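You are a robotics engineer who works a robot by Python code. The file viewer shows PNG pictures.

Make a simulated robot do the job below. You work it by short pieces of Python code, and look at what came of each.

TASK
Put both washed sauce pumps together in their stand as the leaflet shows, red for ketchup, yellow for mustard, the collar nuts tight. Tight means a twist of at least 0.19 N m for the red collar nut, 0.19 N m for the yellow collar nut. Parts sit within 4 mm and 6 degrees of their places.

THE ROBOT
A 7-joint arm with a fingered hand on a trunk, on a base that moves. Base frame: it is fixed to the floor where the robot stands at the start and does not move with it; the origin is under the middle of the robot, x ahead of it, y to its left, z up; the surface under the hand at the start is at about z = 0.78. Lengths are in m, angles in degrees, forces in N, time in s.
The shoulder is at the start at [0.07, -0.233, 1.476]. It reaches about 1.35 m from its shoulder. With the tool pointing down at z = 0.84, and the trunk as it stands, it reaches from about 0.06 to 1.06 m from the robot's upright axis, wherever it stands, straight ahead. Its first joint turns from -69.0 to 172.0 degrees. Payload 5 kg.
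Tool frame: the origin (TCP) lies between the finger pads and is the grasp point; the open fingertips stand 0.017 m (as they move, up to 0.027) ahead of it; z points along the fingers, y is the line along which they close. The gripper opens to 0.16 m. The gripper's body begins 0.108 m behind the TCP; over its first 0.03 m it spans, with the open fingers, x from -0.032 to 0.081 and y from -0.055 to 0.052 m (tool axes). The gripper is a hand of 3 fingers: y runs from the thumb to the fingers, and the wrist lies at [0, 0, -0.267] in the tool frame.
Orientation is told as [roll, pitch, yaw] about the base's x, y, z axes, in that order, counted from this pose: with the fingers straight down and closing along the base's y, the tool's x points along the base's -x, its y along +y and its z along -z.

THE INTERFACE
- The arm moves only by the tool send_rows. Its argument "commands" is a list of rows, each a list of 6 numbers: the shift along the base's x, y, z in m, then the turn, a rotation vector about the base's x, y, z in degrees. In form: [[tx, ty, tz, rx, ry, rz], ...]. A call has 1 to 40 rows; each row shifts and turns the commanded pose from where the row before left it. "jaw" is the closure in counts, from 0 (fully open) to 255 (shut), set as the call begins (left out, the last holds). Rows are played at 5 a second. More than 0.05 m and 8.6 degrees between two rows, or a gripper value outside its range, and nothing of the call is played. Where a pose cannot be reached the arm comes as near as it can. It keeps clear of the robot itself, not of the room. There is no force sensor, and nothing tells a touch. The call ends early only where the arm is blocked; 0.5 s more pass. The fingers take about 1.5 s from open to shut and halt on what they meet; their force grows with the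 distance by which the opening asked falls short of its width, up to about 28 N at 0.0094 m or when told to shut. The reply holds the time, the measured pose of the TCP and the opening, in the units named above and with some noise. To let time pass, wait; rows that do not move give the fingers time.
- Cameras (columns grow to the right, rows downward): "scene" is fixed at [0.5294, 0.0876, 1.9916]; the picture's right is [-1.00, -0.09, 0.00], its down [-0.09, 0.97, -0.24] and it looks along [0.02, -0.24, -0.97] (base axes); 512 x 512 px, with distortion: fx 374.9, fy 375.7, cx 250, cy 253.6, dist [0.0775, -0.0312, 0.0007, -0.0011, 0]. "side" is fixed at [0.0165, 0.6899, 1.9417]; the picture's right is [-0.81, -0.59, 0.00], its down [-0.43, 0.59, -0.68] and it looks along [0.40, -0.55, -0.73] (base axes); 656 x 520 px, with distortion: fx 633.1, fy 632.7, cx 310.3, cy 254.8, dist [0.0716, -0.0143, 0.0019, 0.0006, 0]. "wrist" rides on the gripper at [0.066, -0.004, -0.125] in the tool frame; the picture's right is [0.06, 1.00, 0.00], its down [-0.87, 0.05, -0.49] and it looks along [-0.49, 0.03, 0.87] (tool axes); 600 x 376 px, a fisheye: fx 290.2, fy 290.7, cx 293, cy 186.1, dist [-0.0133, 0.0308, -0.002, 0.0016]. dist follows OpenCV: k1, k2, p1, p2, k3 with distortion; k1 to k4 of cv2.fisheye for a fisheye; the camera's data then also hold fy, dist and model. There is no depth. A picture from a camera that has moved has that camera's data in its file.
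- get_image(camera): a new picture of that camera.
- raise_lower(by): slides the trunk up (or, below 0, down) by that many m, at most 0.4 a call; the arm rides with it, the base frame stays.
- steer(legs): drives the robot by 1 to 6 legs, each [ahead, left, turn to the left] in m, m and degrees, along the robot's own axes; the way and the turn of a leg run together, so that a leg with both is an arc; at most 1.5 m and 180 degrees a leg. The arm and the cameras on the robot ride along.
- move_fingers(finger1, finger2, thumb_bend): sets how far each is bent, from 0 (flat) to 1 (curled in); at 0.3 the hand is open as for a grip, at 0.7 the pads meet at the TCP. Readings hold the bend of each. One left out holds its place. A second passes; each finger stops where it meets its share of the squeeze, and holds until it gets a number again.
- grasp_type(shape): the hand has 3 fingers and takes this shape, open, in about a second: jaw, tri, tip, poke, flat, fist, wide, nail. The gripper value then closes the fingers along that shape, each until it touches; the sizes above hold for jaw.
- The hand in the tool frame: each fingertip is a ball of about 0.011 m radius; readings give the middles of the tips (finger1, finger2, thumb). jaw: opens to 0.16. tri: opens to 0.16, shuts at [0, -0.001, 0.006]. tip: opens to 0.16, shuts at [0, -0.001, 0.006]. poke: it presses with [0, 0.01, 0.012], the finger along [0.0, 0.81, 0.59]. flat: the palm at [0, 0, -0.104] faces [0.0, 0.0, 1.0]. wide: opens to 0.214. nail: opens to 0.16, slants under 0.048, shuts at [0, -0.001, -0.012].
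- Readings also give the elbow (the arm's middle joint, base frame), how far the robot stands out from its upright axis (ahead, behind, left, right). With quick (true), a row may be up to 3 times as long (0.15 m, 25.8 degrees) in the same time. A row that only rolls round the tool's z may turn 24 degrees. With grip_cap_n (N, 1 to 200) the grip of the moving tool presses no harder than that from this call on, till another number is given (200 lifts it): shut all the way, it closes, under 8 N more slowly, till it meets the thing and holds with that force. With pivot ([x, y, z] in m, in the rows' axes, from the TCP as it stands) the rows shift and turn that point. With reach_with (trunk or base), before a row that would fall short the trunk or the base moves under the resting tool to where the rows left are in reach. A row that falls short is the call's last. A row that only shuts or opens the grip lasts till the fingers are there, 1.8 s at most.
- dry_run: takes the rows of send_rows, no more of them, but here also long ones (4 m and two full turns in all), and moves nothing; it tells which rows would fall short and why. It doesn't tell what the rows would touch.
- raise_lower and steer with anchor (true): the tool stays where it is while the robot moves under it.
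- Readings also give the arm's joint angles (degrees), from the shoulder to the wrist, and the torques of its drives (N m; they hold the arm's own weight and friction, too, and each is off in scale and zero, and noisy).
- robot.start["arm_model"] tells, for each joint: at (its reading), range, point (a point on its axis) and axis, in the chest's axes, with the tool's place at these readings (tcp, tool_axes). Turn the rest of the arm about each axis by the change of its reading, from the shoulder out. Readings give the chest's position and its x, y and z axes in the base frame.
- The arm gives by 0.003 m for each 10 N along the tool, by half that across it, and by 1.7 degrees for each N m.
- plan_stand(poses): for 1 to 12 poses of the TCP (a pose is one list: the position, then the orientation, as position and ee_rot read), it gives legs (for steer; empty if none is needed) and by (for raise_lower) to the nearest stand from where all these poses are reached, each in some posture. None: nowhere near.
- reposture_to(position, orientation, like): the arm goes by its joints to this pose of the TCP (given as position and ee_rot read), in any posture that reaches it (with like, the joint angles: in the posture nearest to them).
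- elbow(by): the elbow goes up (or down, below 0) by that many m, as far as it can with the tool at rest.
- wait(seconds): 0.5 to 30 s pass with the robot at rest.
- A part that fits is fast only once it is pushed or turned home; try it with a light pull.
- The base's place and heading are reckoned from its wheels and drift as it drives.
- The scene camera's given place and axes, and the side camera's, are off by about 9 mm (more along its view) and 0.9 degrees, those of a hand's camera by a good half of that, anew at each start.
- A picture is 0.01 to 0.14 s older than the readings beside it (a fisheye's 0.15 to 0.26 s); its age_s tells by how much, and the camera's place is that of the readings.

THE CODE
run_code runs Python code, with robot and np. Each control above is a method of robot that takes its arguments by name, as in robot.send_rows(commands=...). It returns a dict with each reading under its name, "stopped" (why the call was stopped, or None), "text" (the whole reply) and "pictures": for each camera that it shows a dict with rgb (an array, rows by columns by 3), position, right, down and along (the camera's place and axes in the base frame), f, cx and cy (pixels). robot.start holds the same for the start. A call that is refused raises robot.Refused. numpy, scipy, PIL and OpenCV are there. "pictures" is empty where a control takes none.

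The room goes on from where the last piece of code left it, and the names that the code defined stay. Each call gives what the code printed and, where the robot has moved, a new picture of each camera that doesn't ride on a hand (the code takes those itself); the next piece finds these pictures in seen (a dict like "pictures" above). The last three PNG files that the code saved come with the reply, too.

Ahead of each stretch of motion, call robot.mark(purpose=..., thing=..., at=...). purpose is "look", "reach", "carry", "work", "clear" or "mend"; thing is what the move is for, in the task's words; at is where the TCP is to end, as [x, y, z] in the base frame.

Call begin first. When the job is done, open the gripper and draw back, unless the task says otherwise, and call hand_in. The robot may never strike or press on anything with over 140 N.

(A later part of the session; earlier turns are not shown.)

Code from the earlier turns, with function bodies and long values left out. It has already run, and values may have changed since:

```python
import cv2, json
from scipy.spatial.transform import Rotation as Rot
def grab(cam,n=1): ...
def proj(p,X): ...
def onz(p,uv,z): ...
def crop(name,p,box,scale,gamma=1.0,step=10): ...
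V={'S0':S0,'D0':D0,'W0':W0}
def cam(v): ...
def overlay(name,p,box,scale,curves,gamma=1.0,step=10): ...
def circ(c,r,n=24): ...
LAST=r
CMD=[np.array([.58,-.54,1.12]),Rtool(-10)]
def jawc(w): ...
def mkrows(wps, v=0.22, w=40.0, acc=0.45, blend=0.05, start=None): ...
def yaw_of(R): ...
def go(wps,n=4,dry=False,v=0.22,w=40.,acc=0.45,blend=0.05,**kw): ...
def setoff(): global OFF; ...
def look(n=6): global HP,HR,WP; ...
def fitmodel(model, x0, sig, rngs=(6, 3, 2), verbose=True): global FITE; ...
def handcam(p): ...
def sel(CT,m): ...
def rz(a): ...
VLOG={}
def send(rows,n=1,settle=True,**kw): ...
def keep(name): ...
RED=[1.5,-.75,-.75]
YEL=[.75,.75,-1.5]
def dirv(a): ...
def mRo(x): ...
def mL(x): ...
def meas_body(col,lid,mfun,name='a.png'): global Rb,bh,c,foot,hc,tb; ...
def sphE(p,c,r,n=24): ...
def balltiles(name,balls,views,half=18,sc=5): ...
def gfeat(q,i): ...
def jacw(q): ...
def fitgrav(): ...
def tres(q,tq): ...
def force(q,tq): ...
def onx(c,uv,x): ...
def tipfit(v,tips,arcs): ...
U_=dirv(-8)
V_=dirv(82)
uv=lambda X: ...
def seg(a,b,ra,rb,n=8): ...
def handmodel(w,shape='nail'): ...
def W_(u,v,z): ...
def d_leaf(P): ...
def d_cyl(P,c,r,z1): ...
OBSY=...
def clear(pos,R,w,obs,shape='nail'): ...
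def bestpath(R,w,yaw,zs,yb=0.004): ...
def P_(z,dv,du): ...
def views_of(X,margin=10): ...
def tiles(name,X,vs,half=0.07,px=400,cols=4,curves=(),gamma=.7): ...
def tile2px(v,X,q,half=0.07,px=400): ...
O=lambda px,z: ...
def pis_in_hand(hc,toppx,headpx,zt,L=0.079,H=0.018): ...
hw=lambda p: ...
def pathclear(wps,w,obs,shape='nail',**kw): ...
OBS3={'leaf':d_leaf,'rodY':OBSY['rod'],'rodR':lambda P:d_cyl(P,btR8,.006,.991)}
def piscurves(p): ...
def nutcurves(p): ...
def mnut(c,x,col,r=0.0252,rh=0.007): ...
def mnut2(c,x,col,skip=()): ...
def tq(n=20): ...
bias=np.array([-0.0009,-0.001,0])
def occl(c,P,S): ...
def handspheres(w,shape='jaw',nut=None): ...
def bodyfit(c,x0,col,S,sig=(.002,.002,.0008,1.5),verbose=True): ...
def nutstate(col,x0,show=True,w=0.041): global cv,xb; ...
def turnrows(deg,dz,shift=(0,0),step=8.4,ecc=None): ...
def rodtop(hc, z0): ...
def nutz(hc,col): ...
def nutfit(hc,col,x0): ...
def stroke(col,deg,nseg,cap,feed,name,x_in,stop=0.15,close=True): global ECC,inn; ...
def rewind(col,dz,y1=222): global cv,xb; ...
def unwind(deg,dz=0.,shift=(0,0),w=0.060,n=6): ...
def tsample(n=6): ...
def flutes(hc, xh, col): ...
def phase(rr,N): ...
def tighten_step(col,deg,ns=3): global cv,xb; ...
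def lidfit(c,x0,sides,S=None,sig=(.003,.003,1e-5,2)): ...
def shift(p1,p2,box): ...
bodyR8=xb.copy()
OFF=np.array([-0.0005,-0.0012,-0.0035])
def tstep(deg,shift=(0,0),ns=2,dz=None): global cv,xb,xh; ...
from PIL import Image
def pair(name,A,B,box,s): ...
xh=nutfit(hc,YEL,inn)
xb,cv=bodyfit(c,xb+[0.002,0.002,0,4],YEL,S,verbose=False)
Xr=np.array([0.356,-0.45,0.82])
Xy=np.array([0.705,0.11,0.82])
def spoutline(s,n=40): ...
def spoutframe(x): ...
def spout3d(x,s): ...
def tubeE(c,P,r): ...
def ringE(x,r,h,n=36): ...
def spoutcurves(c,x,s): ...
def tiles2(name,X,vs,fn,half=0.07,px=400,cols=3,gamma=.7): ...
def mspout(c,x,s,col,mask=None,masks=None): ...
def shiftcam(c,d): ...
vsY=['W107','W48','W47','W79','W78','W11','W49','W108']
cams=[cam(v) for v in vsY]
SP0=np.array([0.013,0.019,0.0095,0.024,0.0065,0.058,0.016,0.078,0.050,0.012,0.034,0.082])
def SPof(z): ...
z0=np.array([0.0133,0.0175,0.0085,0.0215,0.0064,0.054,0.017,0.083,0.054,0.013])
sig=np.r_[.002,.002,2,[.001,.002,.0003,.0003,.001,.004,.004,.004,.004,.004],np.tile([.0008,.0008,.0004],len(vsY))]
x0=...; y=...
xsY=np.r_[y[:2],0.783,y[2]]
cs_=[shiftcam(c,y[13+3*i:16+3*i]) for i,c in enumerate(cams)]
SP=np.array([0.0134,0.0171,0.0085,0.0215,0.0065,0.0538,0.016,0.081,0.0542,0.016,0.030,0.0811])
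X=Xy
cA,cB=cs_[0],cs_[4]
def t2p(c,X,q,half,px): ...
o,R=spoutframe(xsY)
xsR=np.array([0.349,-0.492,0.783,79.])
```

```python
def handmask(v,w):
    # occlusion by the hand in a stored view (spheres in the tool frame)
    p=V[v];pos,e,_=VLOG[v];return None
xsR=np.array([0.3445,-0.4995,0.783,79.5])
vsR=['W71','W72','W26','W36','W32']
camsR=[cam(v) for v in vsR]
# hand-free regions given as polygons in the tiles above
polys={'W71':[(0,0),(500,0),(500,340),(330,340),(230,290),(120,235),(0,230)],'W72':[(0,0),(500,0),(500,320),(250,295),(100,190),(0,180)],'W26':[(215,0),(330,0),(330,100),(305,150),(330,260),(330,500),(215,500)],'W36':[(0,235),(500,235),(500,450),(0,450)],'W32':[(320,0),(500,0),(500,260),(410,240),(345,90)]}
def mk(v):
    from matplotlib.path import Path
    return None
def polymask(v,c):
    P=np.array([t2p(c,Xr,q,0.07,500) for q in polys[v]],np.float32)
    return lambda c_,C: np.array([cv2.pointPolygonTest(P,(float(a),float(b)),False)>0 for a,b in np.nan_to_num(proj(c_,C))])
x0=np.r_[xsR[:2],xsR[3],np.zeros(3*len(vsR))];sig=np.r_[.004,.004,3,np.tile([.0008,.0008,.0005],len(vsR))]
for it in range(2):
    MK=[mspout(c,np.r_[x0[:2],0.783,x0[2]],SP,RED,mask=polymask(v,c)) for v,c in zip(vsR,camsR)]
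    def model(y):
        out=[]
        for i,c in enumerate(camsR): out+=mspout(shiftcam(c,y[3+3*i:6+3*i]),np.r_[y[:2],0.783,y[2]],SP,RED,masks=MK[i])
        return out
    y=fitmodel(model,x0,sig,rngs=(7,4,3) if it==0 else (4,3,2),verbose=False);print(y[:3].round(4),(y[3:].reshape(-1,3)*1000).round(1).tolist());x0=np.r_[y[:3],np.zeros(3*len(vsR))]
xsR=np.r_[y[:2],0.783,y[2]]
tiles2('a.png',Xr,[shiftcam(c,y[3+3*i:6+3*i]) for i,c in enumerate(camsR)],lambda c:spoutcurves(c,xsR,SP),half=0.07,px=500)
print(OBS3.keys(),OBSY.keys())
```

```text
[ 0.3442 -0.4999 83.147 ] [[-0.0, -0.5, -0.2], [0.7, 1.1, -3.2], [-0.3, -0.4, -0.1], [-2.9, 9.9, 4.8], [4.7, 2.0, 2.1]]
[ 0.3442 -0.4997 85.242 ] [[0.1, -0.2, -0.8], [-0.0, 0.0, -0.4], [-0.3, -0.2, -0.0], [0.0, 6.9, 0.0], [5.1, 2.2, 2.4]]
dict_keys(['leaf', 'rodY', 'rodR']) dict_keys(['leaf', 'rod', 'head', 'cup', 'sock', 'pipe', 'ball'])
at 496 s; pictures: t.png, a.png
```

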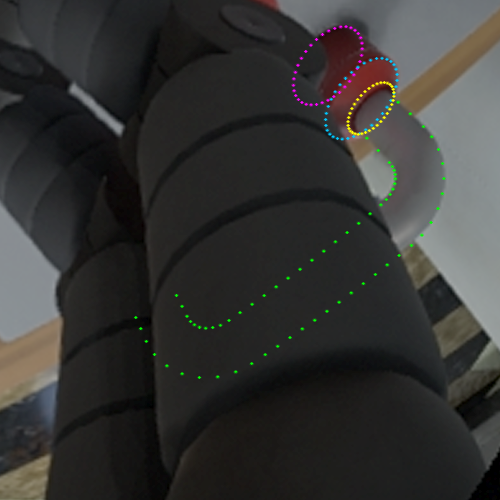

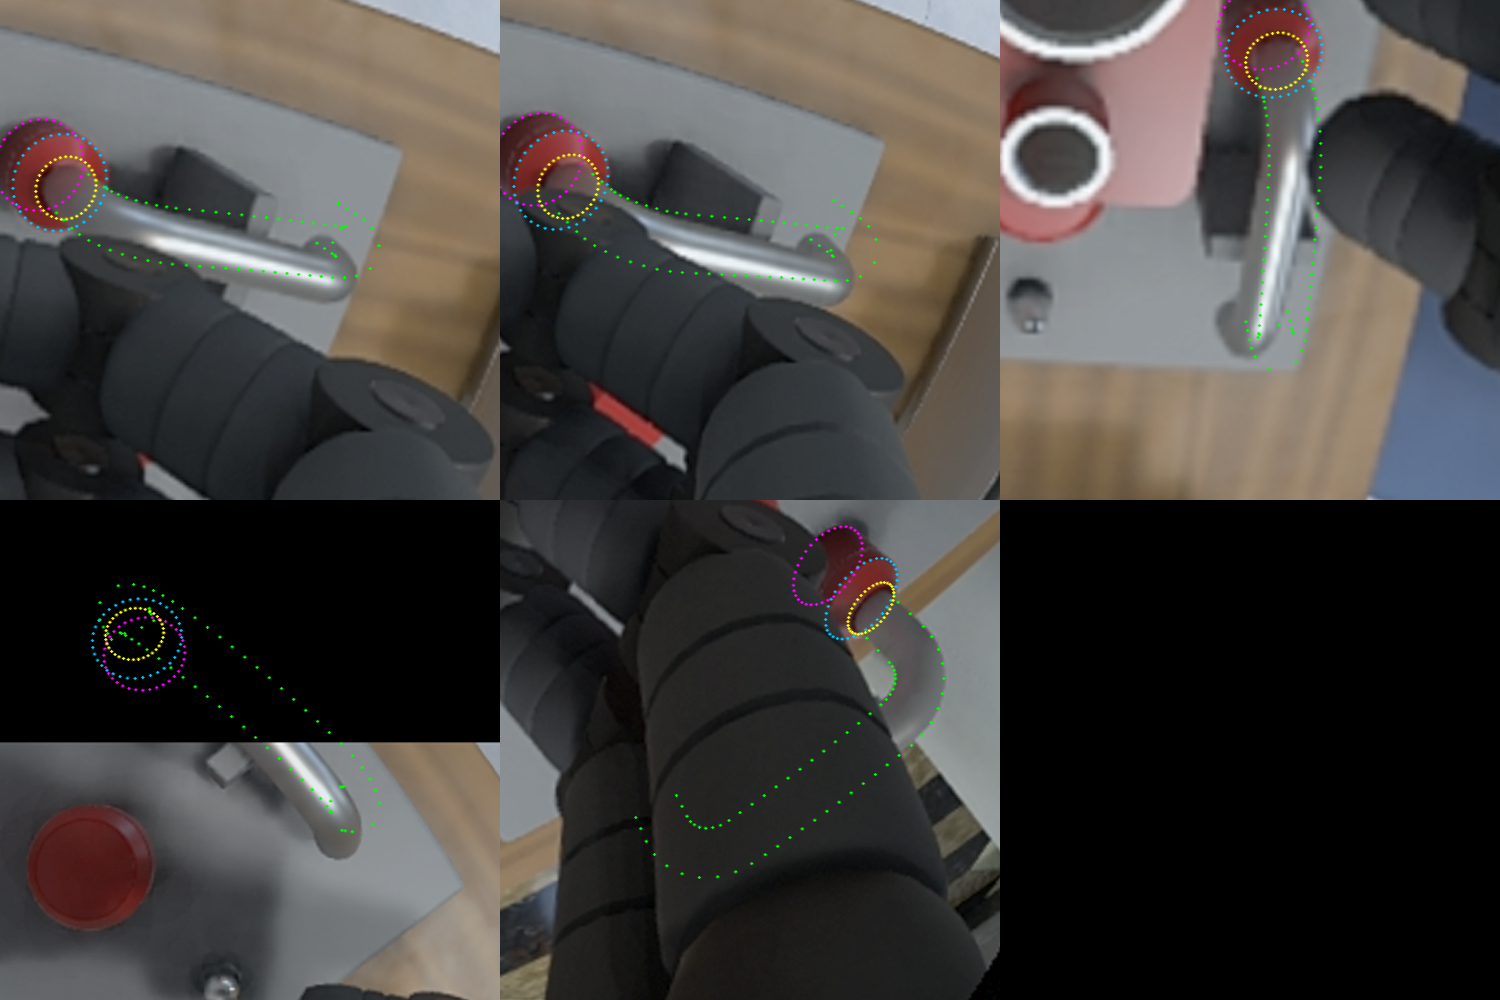

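```python
vsR=['W71','W72','W26','W36'];camsR=[cam(v) for v in vsR]
def SPof2(z): return np.array([0.0134,0.0171,0.0085,0.0215,z[0],z[1],z[2],z[3],z[1]+0.0001,z[4],0.031,z[3]+0.0001])
x0=np.r_[0.3442,-0.4997,79.0,0.0065,0.054,0.016,0.078,0.016,np.zeros(3*len(vsR))];sig=np.r_[.002,.002,1.5,.0003,.001,.002,.002,.003,np.tile([.0008,.0008,.0005],len(vsR))]
MK=[mspout(c,np.r_[x0[:2],0.783,x0[2]],SPof2(x0[3:8]),RED,mask=polymask(v,c)) for v,c in zip(vsR,camsR)]
def model(y):
    out=[]
    for i,c in enumerate(camsR): out+=mspout(shiftcam(c,y[8+3*i:11+3*i]),np.r_[y[:2],0.783,y[2]],SPof2(y[3:8]),RED,masks=MK[i])
    return out
y=fitmodel(model,x0,sig,rngs=(3,2.5,2),verbose=False);print(y[:8].round(4),(y[8:].reshape(-1,3)*1000).round(1).tolist())
xsR=np.r_[y[:2],0.783,y[2]];SPr=SPof2(y[3:8])
tiles2('a.png',Xr,[shiftcam(c,y[8+3*i:11+3*i]) for i,c in enumerate(camsR)],lambda c:spoutcurves(c,xsR,SPr),half=0.07,px=600,cols=2)
```

```text
[ 0.3441 -0.4998 78.341   0.0064  0.0529  0.0138  0.0786  0.0189] [[0.2, -0.0, -1.7], [-0.2, -0.2, -0.1], [-0.6, -0.2, 0.1], [0.8, 0.6, 0.1]]
at 496 s; pictures: t.png, a.png
```

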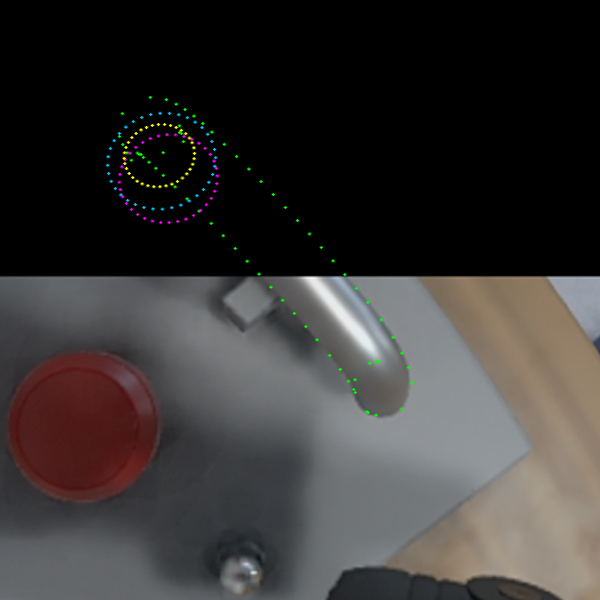

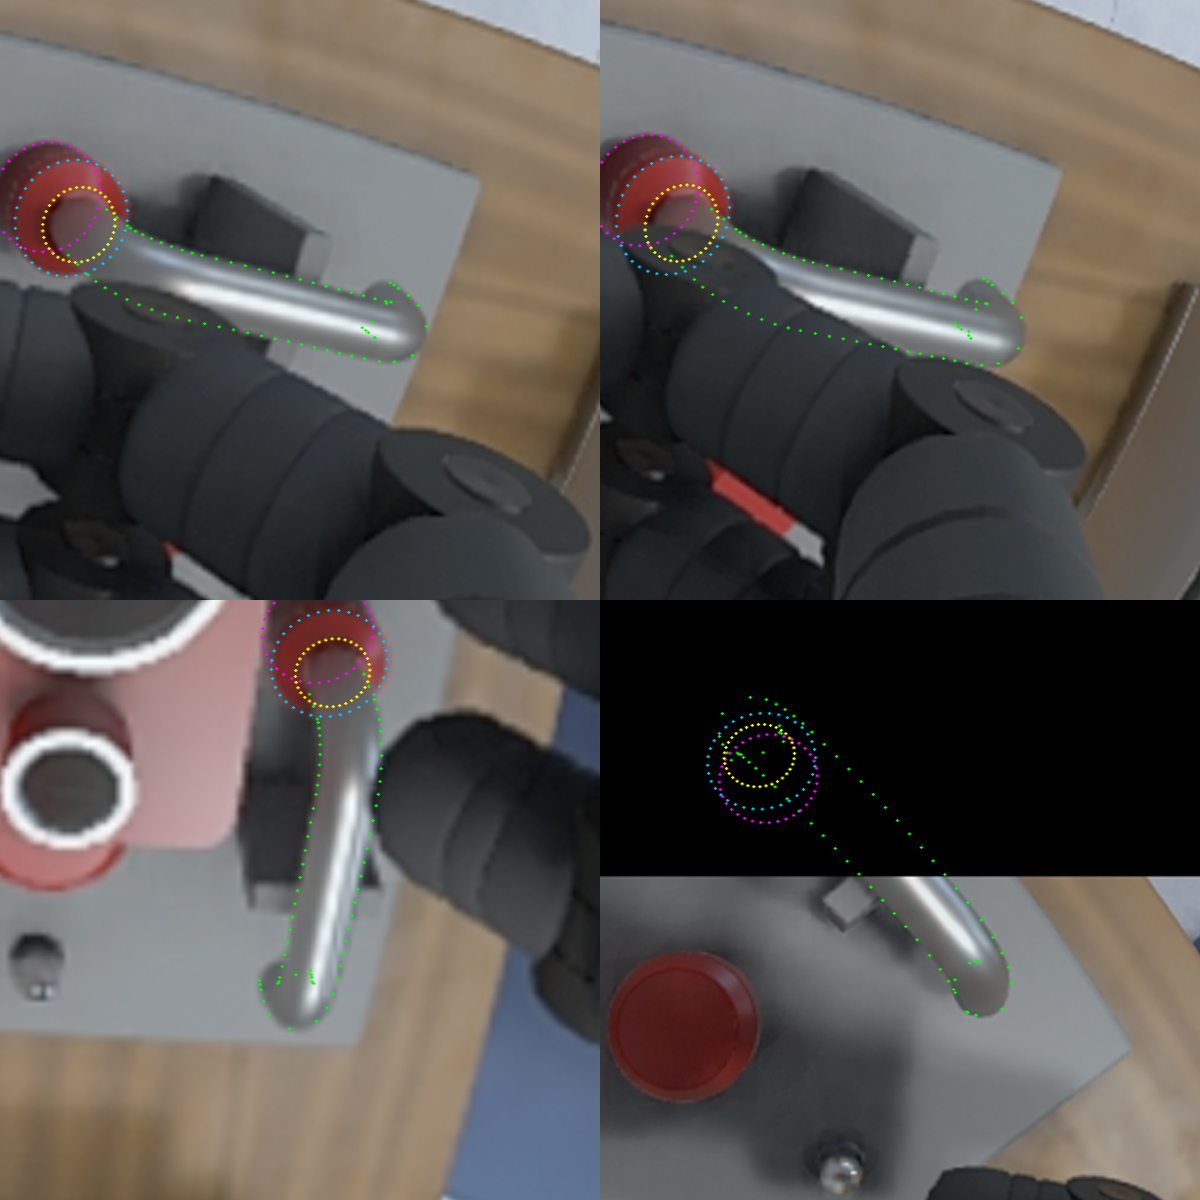

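```python
SP=np.array([0.0134,0.0171,0.0085,0.0215,0.0064,0.0533,0.0148,0.079,0.0536,0.019,0.031,0.0791])
bodyY9=xb.copy()
setoff();print(OFF)
gR=xsR[:3]+dirv(xsR[3])*0.015+[0,0,0.0595]
rodYc=hw(xh)[:2].copy();rodRc=np.array([0.498,-0.127])
OB={'rodY':lambda P:d_cyl(P,rodYc,0.006,0.992),'nutY':lambda P:d_cyl(P,rodYc,0.0252,0.940),'rodR':lambda P:d_cyl(P,rodRc,0.006,0.992),'leaf':d_leaf}
p0=HP.copy();yw=yaw_of(CMD[1])
wp1=[(p0+[0,0,0.03],yw,0.08),(p0+dirv(250)*0.012+[0,0,0.075],yw)]
print(pathclear(wp1+[(gR+[0.03,0.06,0.16],78.3),(gR+[0,0,0.035],78.3)],0.06,OB,'jaw'))
robot.mark(purpose="clear",thing="yellow collar nut",at=[float(a) for a in wp1[-1][0]])
rows=np.vstack([np.zeros((1,6)),mkrows([(np.array(x[0])-OFF,)+tuple(x[1:]) for x in wp1])])
r=send(rows,1,settle=False,jaw=jawc(0.06))
keep('W123')
robot.mark(purpose="reach",thing="red spout",at=[float(a) for a in gR])
OFF=np.array([-0.0008,-0.001,-0.0055])
r=go([(gR+[0.03,0.06,0.16],78.3),(gR+[0,0,0.035],78.3)],6,jaw=jawc(0.036))
keep('W124')
c=cam(WP);overlay('w.png',c,(200,20,420,260),4.5,spoutcurves(c,xsR,SP),0.7)
```

```text
[-0.0012 -0.0016 -0.0064]
{'rodY': 23.8, 'nutY': 5.1, 'rodR': 87.8, 'leaf': 170.0}
t 498.2 hand [ 0.4814 -0.2539  1.0167] [ 0.09 -0.   77.36] | hand-cmd [-1.5 -1.6 -6.7] rep-cmd [-0.3 -0.4 -5.3] [0.1, -0.1, 77.4] grip 0.0595
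   q [98.7, 70.6, -114.6, 127.4, -75.2, -7.7, -27.5] tq [27.16, -4.72, 14.61, -1.6, -0.24, 0.3, -0.34] elbow wall 0.214 
t 501.4 hand [ 0.3461 -0.4853  0.8767] [-0.01  0.19 77.86] | hand-cmd [-1.8 -1.1 -6.3] rep-cmd [-3.  -0.9 -5. ] [0.0, 0.0, 77.8] grip 0.0354
   q [85.4, 92.5, -117.7, 112.8, -59.8, -12.2, -66.2] tq [12.51, 4.76, 13.68, 0.91, -0.1, -0.04, -0.33] elbow wall 0.158
at 501 s; pictures: scene, side, w.png
```

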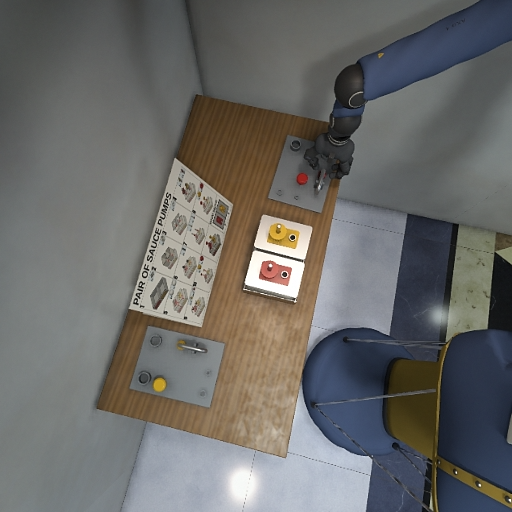

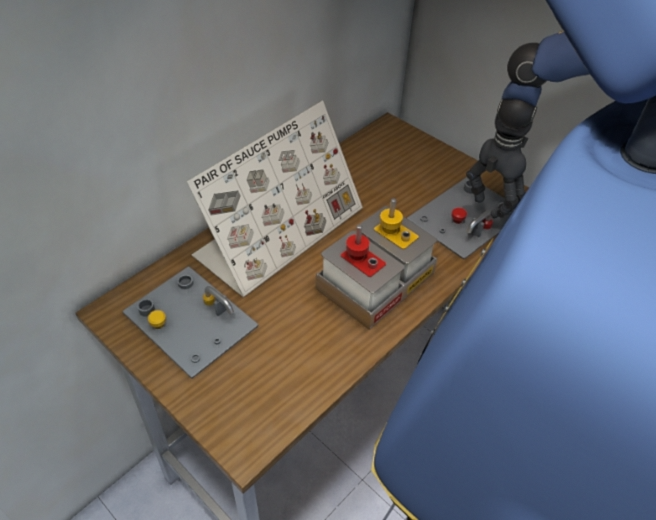

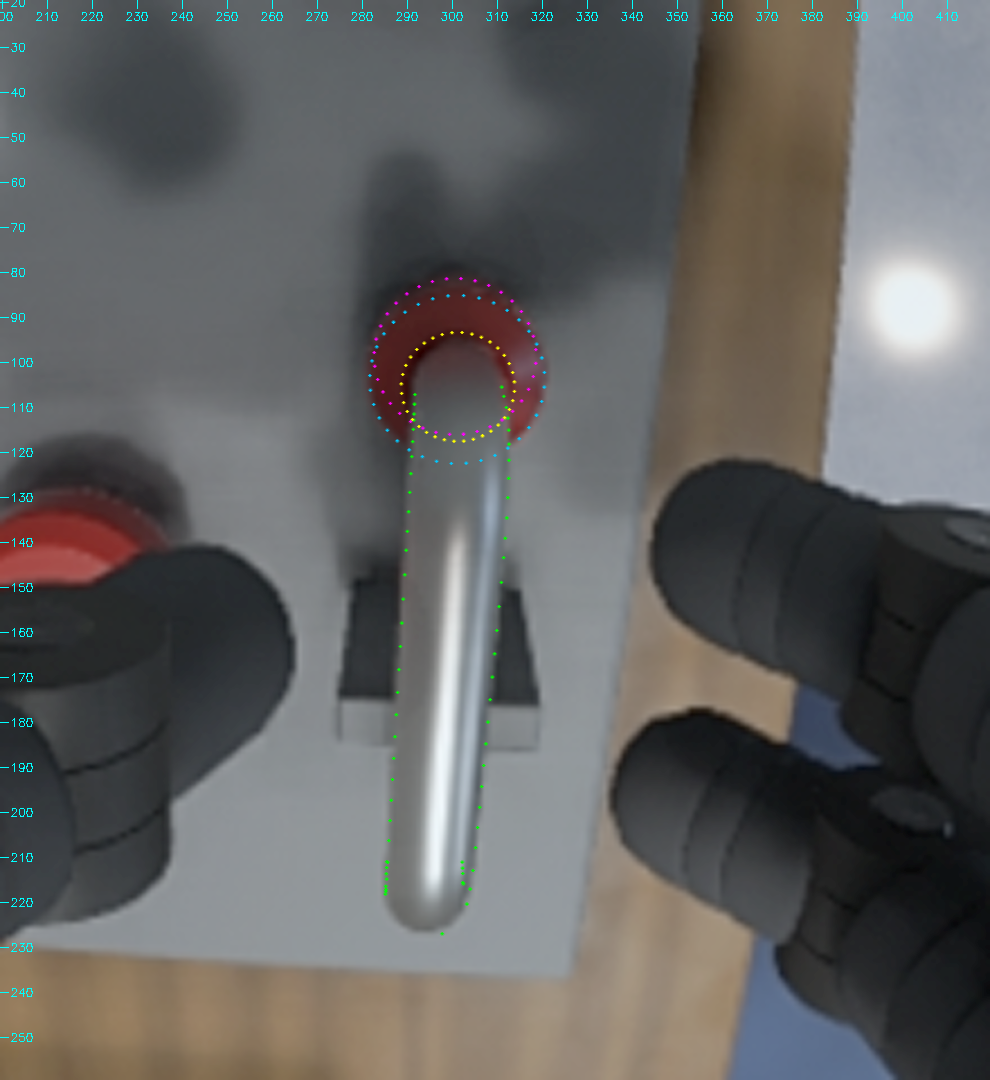

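```python
def spoutfit(c,x0,col,S=None,sig=(.002,.002,.0006,1.5),rngs=(3,2.5,2),verbose=False):
    mask=None if S is None else (lambda c_,C: ~occl(c_,np.nan_to_num(C),S))
    MK=mspout(c,x0,SP,col,mask=mask)
    return fitmodel(lambda x:mspout(c,x,SP,col,masks=MK),x0,sig,rngs=rngs,verbose=verbose)
xs=spoutfit(c,xsR,RED,handspheres(0.035),verbose=True)
o,R=spoutframe(xs)
print('wall',[((onz(c,q,0.783+0.047)-o)@R*1000).round(1) for q in [(275,174.5),(319,176),(274.5,184.5),(319,186)]])
gR=xs[:3]-rz(xs[3])@bias+dirv(xs[3])*0.015+[0,0,0.059];gR[2]=0.842
print(gR,xs)
setoff()
r=go([(gR,xs[3])],6,v=0.06)
keep('W125')
c=cam(WP);xs2=spoutfit(c,xs,RED,handspheres(0.035),verbose=True);print('socket in hand',(rz(-yaw_of(HR))@(xs2[:3]-HP)*1000).round(1))
overlay('w.png',c,(200,40,420,280),4.5,spoutcurves(c,xs2,SP),0.7)
```

```text
fit [ 0.3442 -0.5001  0.783  78.2026] n [49, 10] med res 0.20 sd [0.0001 0.0003 0.0006 0.0991]
wall [array([[ 40.6, -14.3,  47. ]]), array([[39.7, 14.2, 47. ]]), array([[ 48. , -14.4,  47. ]]), array([[47.1, 15. , 47. ]])]
[ 0.3464 -0.4843  0.842 ] [ 0.3442 -0.5001  0.783  78.2026]
t 503.0 hand [ 0.3465 -0.4847  0.8398] [-0.    0.12 77.81] | hand-cmd [-1.8 -1.6 -8.6] rep-cmd [-1.3 -0.4 -6.6] [0.0, 0.0, 77.8] grip 0.0354
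   q [82.1, 90.1, -119.5, 110.5, -54.6, -12.7, -66.7] tq [15.12, 5.71, 14.41, 0.19, -0.1, 0.2, -0.27] elbow wall 0.160 
fit [ 0.3444 -0.5009  0.7846 78.2492] n [40, 15, 10, 2] med res 0.20 sd [0.     0.0001 0.0006 0.0705]
socket in hand [-16.3  -1.4 -55.2]
at 503 s; pictures: scene, side, w.png
```

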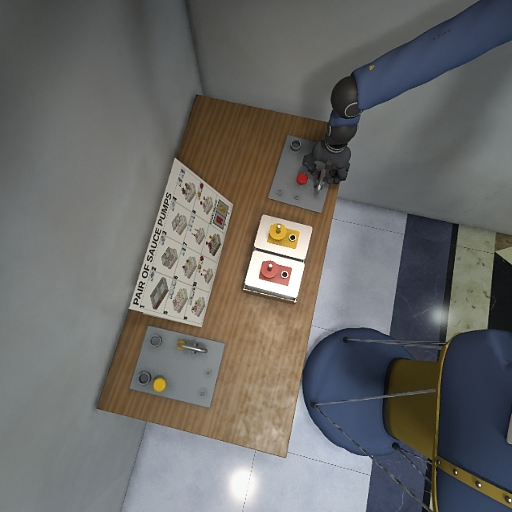

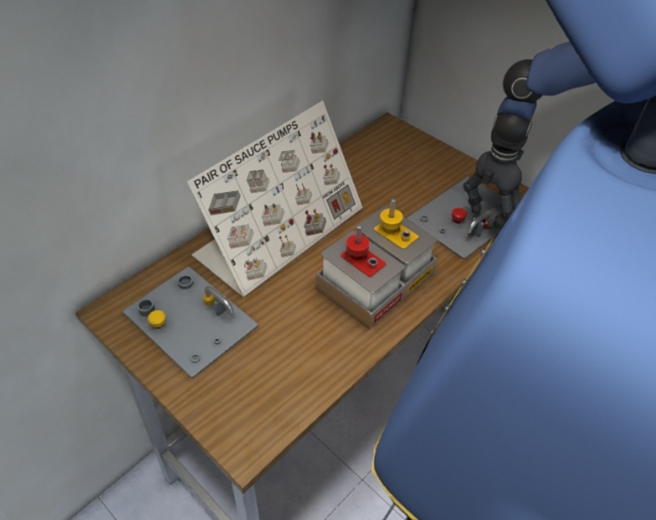

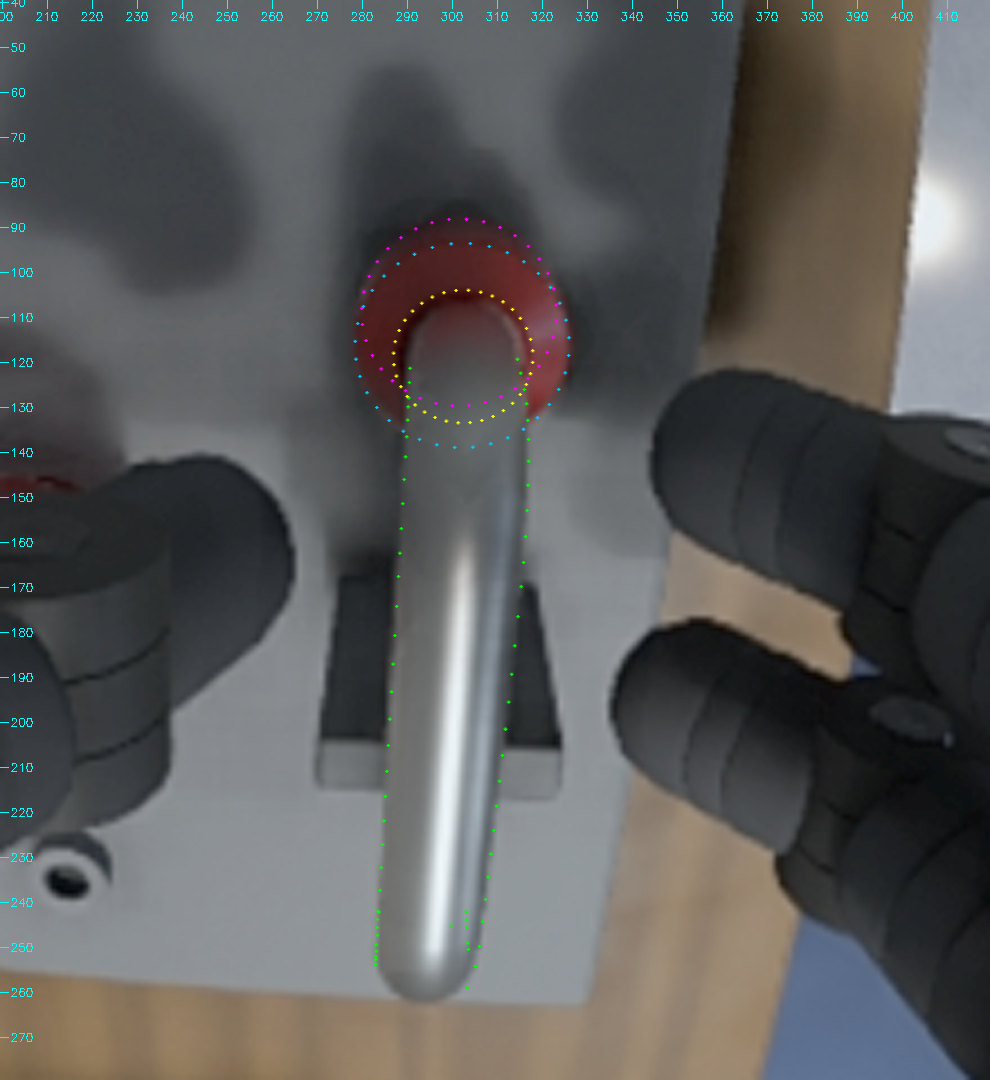

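```python
r=send([np.r_[-dirv(78.2)[:2]*0.001,0.0025,0,0,0.3]],1,settle=False)
r=send([[0]*6],6,jaw=255,grip_cap_n=28)
print(np.array(LAST['fingertips'])*1000)
keep('W126')
c=cam(WP);xs3=spoutfit(c,xs2,RED,handspheres(0.012),verbose=True);print('socket in hand',(rz(-yaw_of(HR))@(xs3[:3]-HP)*1000).round(1))
overlay('w.png',c,(200,40,420,280),4.5,spoutcurves(c,xs3,SP),0.7)
```

```text
t 503.5 hand [ 0.348  -0.4854  0.8429] [-0.1   0.2  77.77] | hand-cmd [-0.  -1.3 -8. ] rep-cmd [-0.5 -0.7 -6.7] [-0.1, 0.0, 77.8] grip 0.0354
   q [82.3, 90.2, -119.2, 110.5, -54.9, -12.6, -66.8] tq [14.22, 6.44, 13.8, 0.77, -0.16, 0.11, -0.27] elbow wall 0.161 
t 505.6 hand [ 0.3476 -0.4854  0.8426] [ 0.    0.27 77.74] | hand-cmd [-0.4 -1.3 -8.2] rep-cmd [-0.9 -0.7 -7. ] [0.0, 0.0, 77.8] grip 0.009
   q [82.3, 90.2, -119.2, 110.5, -55.0, -12.6, -66.7] tq [15.23, 5.39, 14.58, 0.53, 0.15, 0.12, -0.39] elbow wall 0.163 
[[ 15.   13.1   5.8]
 [-15.4  14.2   6. ]
 [  0.6 -16.1   4. ]]
fit [ 0.3454 -0.501   0.7869 77.5396] n [29, 17, 7, 6] med res 0.28 sd [0.0001 0.0002 0.0009 0.0878]
socket in hand [-15.6  -1.1 -55.7]
at 506 s; pictures: scene, side, w.png
```

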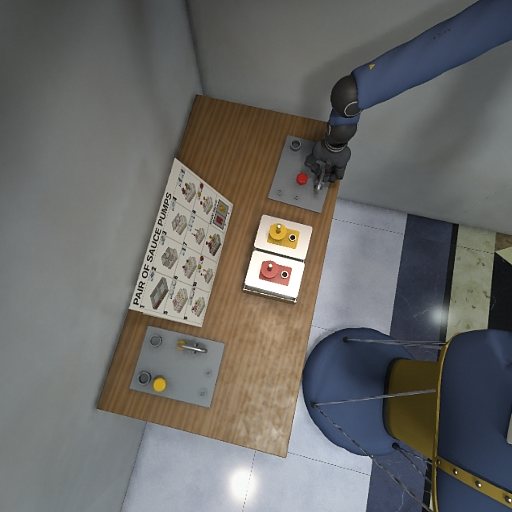

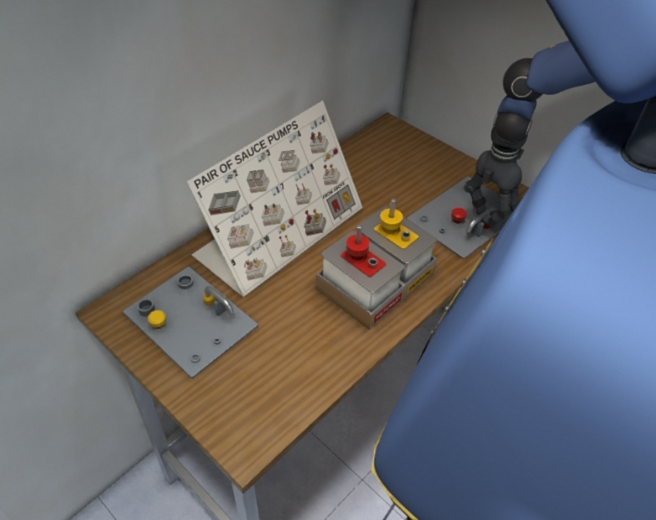

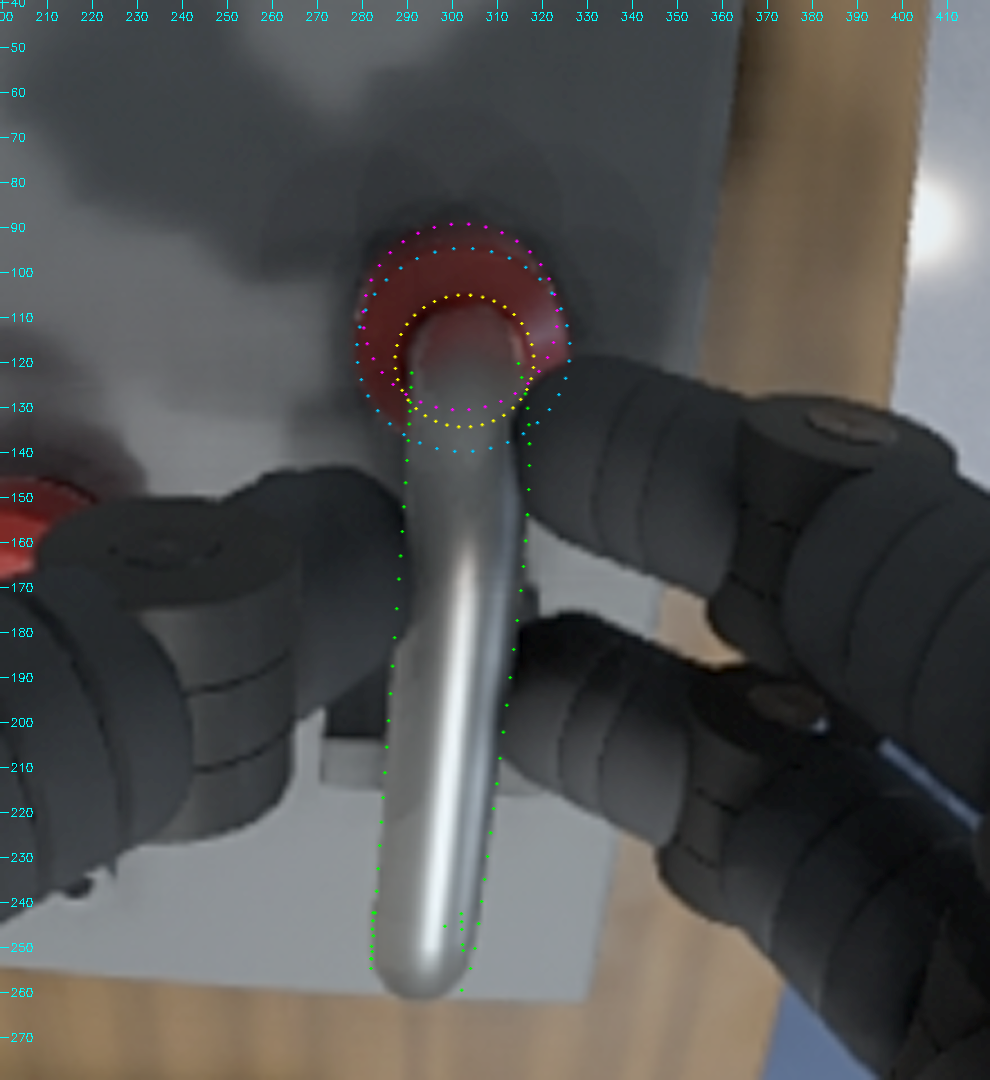

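```python
print(bodyR8)
sinR=np.array([-0.0148,-0.0003,-0.0585])   # socket bottom centre in the hand (true)
outR=np.r_[bodyR8[:2],0.9157]+0.0458*dirv(171.4)
yawS=171.6
hov=outR+[0,0,0.014]+dirv(171.4)*0.0015-rz(yawS)@sinR
setoff();p0=HP.copy();yw=yaw_of(CMD[1])
OB['rodY']=lambda P:d_cyl(P,np.array([0.4835,-0.241]),0.006,0.992);OB['nutY']=lambda P:d_cyl(P,np.array([0.4835,-0.241]),0.0252,0.940)
wps=[(p0+[0,0,0.035],yw,0.08),(np.array([0.352,-0.44,1.01]),100),(np.array([0.405,-0.16,1.02]),yawS),(hov+[0,0,0.025],yawS,0.12),(hov,yawS,0.06)]
print(hov,pathclear(wps,0.012,OB,'jaw'))
# clearance of the carried spout from the stand and the pumps
def spoutclear(wps,sin,obs):
    rows=mkrows([(np.array(x[0],float)-OFF,)+tuple(x[1:]) for x in wps]);p=CMD[0].copy();R=CMD[1].copy();out={}
    L=spoutline(SP);S=np.vstack([np.c_[L[:,0],0*L[:,0],L[:,1],np.full(len(L),0.0065)],np.c_[circ([0,0,0.002],0.0114,12),np.full(12,0.002)]])
    for r_ in rows:
        for k in range(2):
            p=p+r_[:3]/2;R=Rot.from_rotvec(np.radians(r_[3:]/2)).as_matrix()@R;P=p+OFF+(S[:,:3]+sin)@rz(yaw_of(R)).T
            for n,f in obs.items(): out[n]=min(out.get(n,1e9),round(float((f(P)-S[:,3]).min()*1000),1))
    return out
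def d_lids(P):
    c0=np.array([0.4685,-0.181]);du=np.abs((P[:,:2]-c0)@U_[:2])-0.085;dv=np.abs((P[:,:2]-c0)@V_[:2])-0.125
    return np.linalg.norm(np.maximum(np.c_[du,dv,P[:,2]-0.902],0),axis=1)
OB['lids']=d_lids;OB['nutR']=lambda P:d_cyl(P,bodyR8[:2],0.0252,0.940)
print(spoutclear(wps,sinR,OB))
robot.mark(purpose="carry",thing="red spout",at=[float(a) for a in hov-[0,0,0.026]])
r=go(wps,6)
keep('W127')
c=cam(WP)
xsp=np.r_[hw(sinR+bias),yaw_of(HR)]
overlay('w.png',c,(200,0,420,280),4.,spoutcurves(c,xsp,SP)+[circ(outR,0.0099)],0.7)
```

```text
[  0.4971  -0.1272   0.9324 171.3897]
[ 0.4356 -0.1182  0.9882] {'rodY': 65.8, 'nutY': 79.9, 'rodR': 34.1, 'leaf': 225.2}
{'rodY': 58.6, 'nutY': 44.6, 'rodR': 28.8, 'leaf': 246.3, 'lids': 27.7, 'nutR': 8.7}
t 510.5 hand [ 0.4363 -0.1179  0.9896] [ -0.2   -0.1  171.12] | hand-cmd [ 0.3 -1.  -6.8] rep-cmd [ 0.1 -1.4 -5.8] [-0.1, -0.3, 171.1] grip 0.0088
   q [93.5, 58.3, -114.9, 137.2, -73.4, -14.6, -100.1] tq [31.0, -1.18, 12.22, 1.1, -0.05, 0.12, -0.3] elbow wall 0.279
at 510 s; pictures: scene, side, w.png
```

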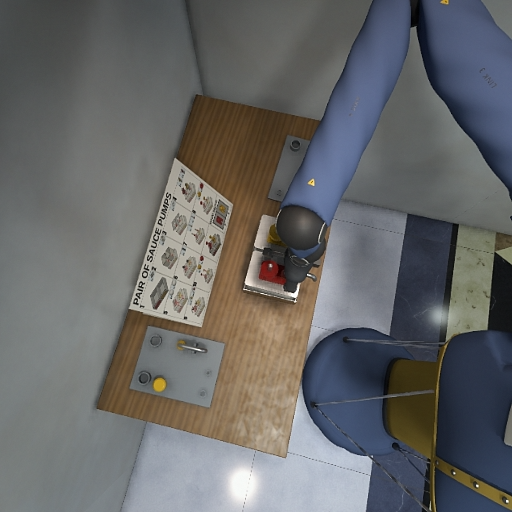

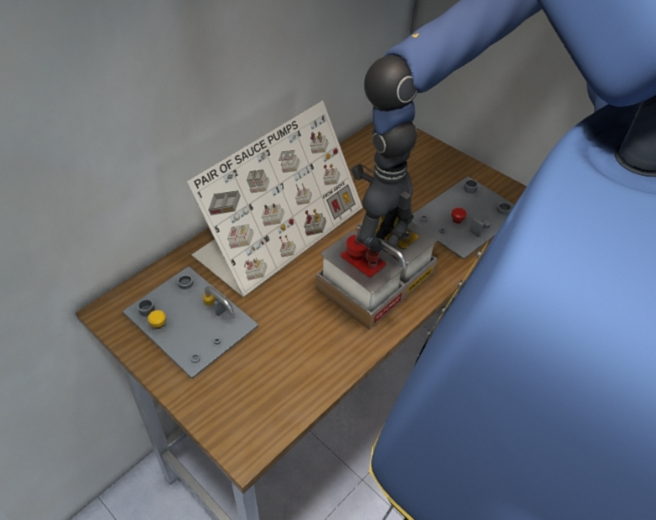

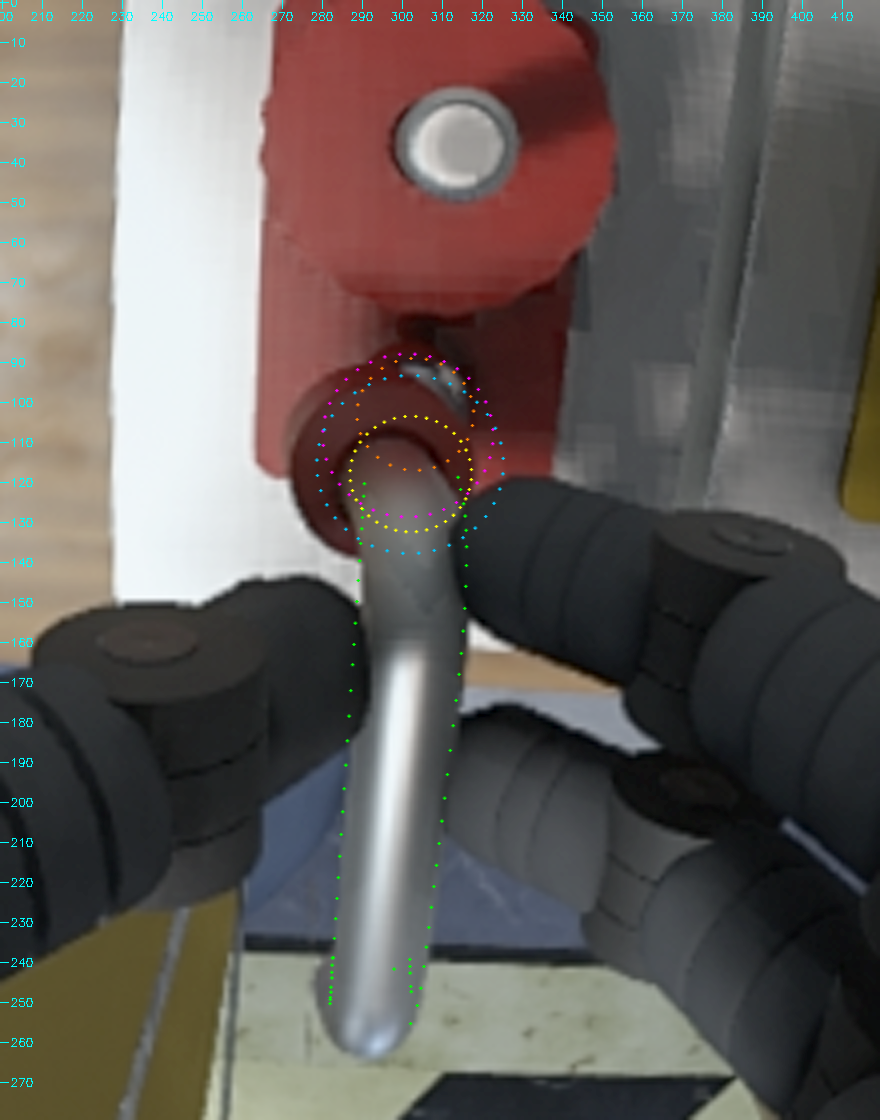

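```python
W_a=WP
Wb=grab('wrist',6)
print('creep px',shift(W_a,Wb,(268,100,300,140)))
hc=handcam(WP)
def pose_from_grip(g):
    # g: pipe point at x=0.015 in the hand frame, heading, pitch, roll -> socket-based pose
    o,R=spoutframe(np.r_[0,0,0,g[3:]]);return np.r_[g[:3]-R@np.array([0.015,0,0.0535]),g[3:]]
Sh=handmodel(0.009,'jaw');Sh=Sh[Sh[:,2]>-0.1];Sh=np.c_[Sh[:,:3]*[-1,1,-1],Sh[:,3]]
g0=np.array([-0.0005,-0.0012,-0.0052,0,-1.5,-6.5])
overlay('a.png',hc,(250,70,350,280),5.5,spoutcurves(hc,pose_from_grip(g0),SP),0.6)
crop('b.png',hc,(255,70,345,160),11,0.55,10)
D=grab('side',6);cs=cam(D);crop('c.png',cs,(340,205,430,295),11,0.7,10)
```

```text
creep px [-0.0001 -0.0008]
at 510 s; pictures: a.png, b.png, c.png
```

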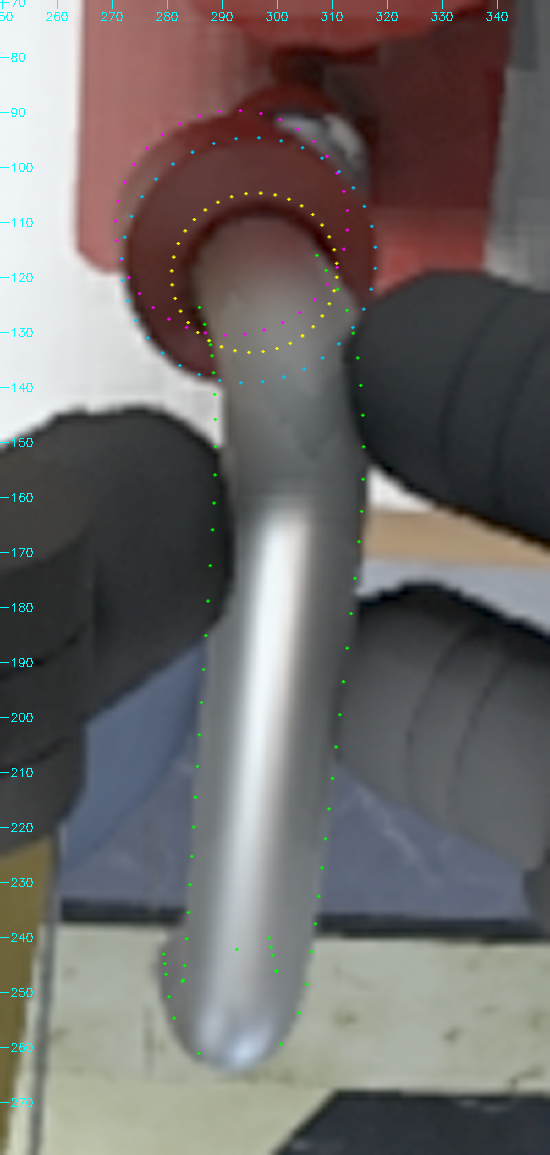

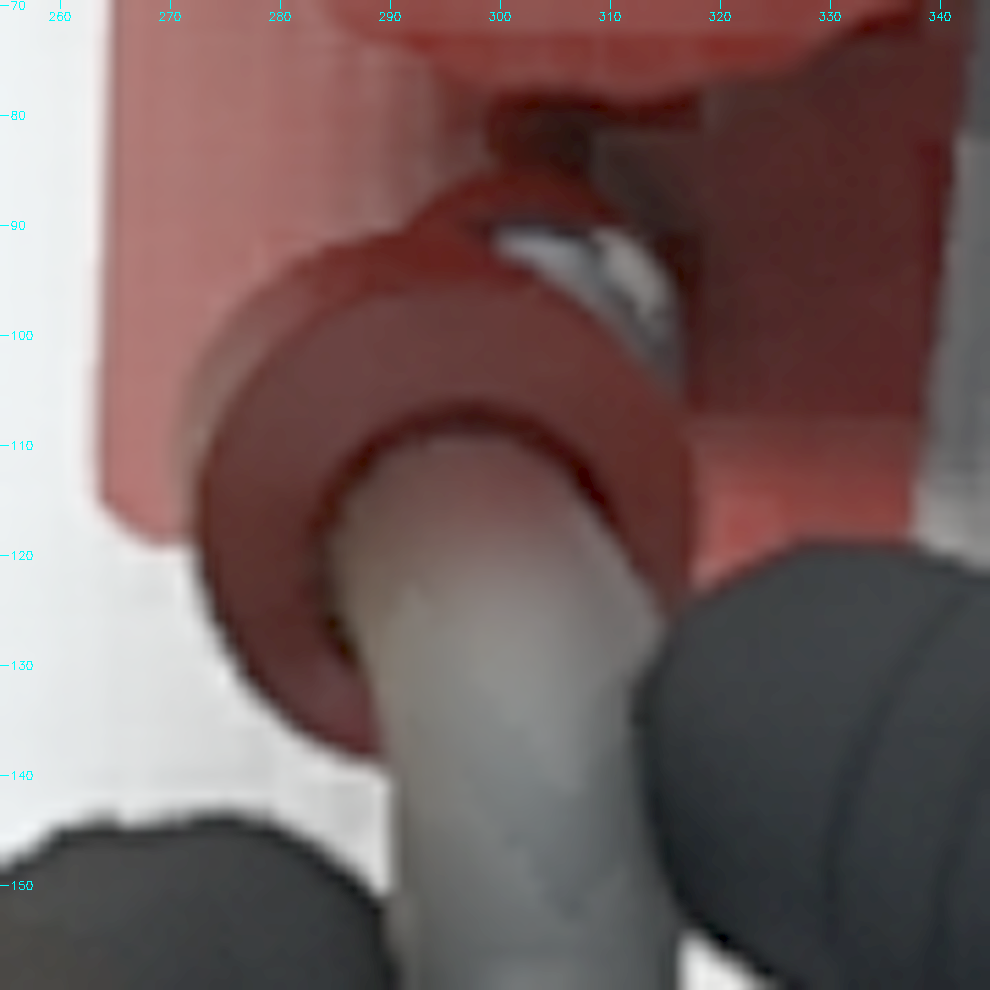

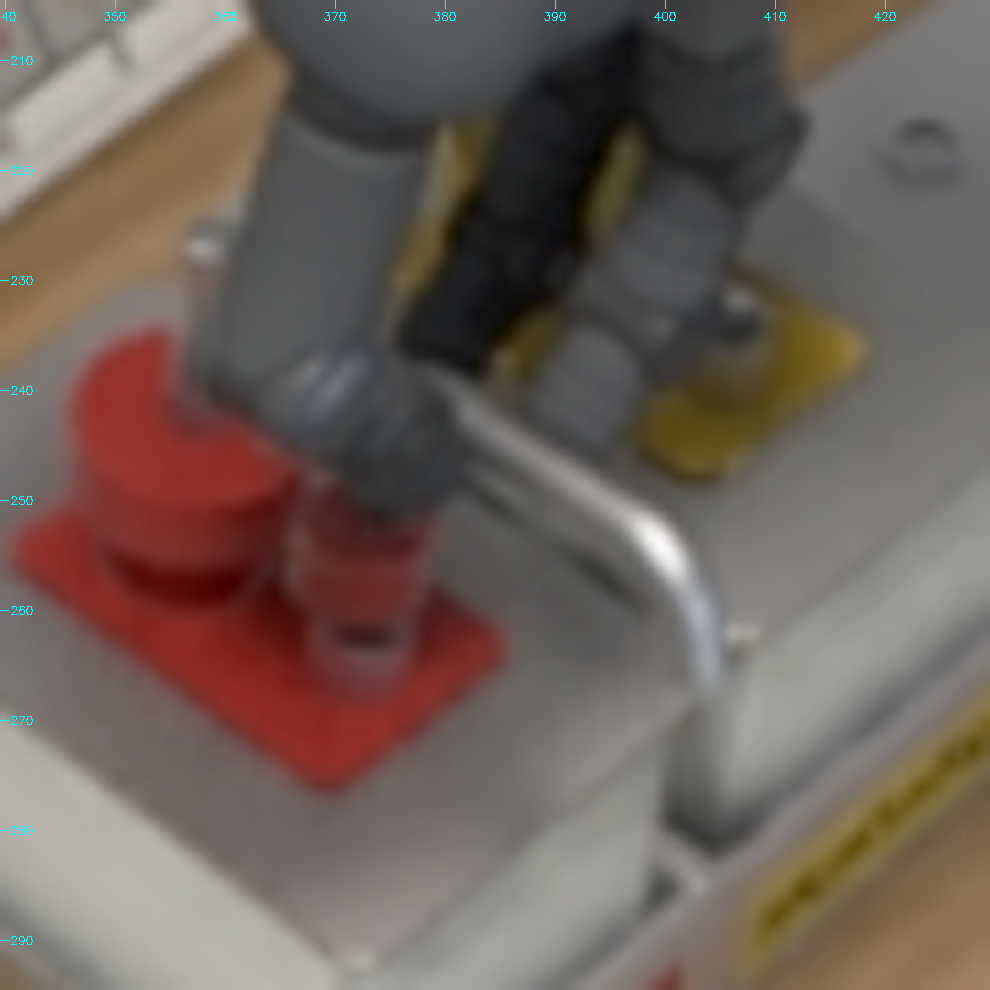

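```python
def gripfit(hc,g0,col,sig=(.001,.001,.0004,1.5,2,3),verbose=True,rngs=(2.5,2,1.5),rear=True):
    mask=lambda c_,C: ~occl(c_,np.nan_to_num(C),Sh)
    x=pose_from_grip(g0);MK=mspout(hc,x,SP,col,mask=mask)
    a=np.arange(36)*10;o,R=spoutframe(x);dc=(hc['position']-o)@R;cs=np.cos(np.radians(a)-np.arctan2(dc[1],dc[0]))
    Pd=spout3d(x,SP);St=np.c_[Pd,np.full(len(Pd),0.007)][2:]
    def rings(x): return ringE(x,SP[0],0),ringE(x,SP[0],SP[1]),ringE(x,0.0076,SP[3])
    r0,r1,r2=rings(x);vis=lambda C: ~occl(hc,C,St)&mask(hc,C)
    m0=(cs>0.3)&vis(r0[0]);m1=vis(r1[0]);m2=(cs>0.3)
    def model(g):
        x=pose_from_grip(g);C,T,ok=tubeE(hc,spout3d(x,SP),SP[4]);r0,r1,r2=rings(x)
        out=[(hc,*sel((C,T),MK[0]),dict(pol=0,minmag=2.5)),(hc,*sel(r1,m1),dict(pol=0,minmag=1.2)),(hc,*sel(r2,m2),dict(pol=-1,mode='ridge',minmag=1.5))]
        if rear: out.append((hc,*sel(r0,m0),dict(pol=0,minmag=1.5)))
        return out
    g=fitmodel(model,g0,sig,rngs=rngs,verbose=verbose);return g,[k[1] for k in model(g)]
hc0=handcam(V['W126'])
ga,cva=gripfit(hc0,np.array([-0.0005,-0.0012,-0.0052,0,0,0]),RED)
gb,cvb=gripfit(hc,g0,RED)
print(pose_from_grip(ga),pose_from_grip(gb))
A=overlay(None,hc0,(250,70,350,280),5.5,cva,0.6);B=overlay(None,hc,(250,70,350,280),5.5,cvb,0.6);Image.fromarray(np.hstack([A,B])).save('a.png')
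def spoutspheres(x):
    P=spout3d(x,SP);o,R=spoutframe(x)
    return np.vstack([np.c_[P,np.full(len(P),0.007)]]+[np.c_[o+circ([0,0,h],0.009,12)@R.T,np.full(12,0.005)] for h in (0.004,0.013)])
def g2world(g):
    x=pose_from_grip(g);o,R=spoutframe(x);Rh=HR@np.diag([-1,1,-1.]);Rw=Rh@R;hd=np.degrees(np.arctan2(Rw[1,0],Rw[0,0]))
    e=Rot.from_matrix(rz(-hd)@Rw).as_euler('yxz',degrees=True);return np.r_[HP+Rh@o,hd%360,e[0],e[1]]
xw=g2world(gb);print('spout in world',xw)
c=cam(WP);S=np.vstack([handspheres(0.009,'jaw',np.r_[bodyR8[:2],0.939]),spoutspheres(xw)])
xb,cv=bodyfit(c,bodyR8+np.r_[rz(171)@bias,0],RED,S)
ol=xb[:3]+0.0458*dirv(xb[3])-[0,0,0.0163];print('outlet',ol,'outlet-socket',(ol-xw[:3])*1000)
overlay('b.png',c,(240,0,370,150),7,cv+[circ(ol,0.0099),circ(np.r_[xb[:2],xb[2]+0.007],0.0252,48)],0.6)
```

```text
fit [-0.0016 -0.0011 -0.0029 -0.4233 -2.1673  0.2085] n [28, 20, 14, 7] med res 0.21 sd [0.0004 0.0001 0.001  0.0981 0.4948 0.1821]
fit [ 0.0002 -0.0007 -0.0041 -1.0132 -1.3443 -7.3256] n [38, 22, 14, 12] med res 0.23 sd [0.0003 0.0001 0.0006 0.1042 0.3024 0.1649]
[-0.0145 -0.0008 -0.057  -0.4233 -2.1673  0.2085] [-0.0137 -0.0073 -0.0575 -1.0132 -1.3443 -7.3256]
spout in world [  0.4509  -0.1126   0.9321 170.2781  -1.4444  -7.5216]
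fit [  0.4957  -0.1263   0.9315 171.3128] n [13, 0, 0, 4, 3] med res 0.17 sd [0.0002 0.0001 0.0007 0.2267]
outlet [ 0.4504 -0.1194  0.9152] outlet-socket [ -0.4926  -6.7822 -16.9095]
at 510 s; pictures: a.png, b.png
```

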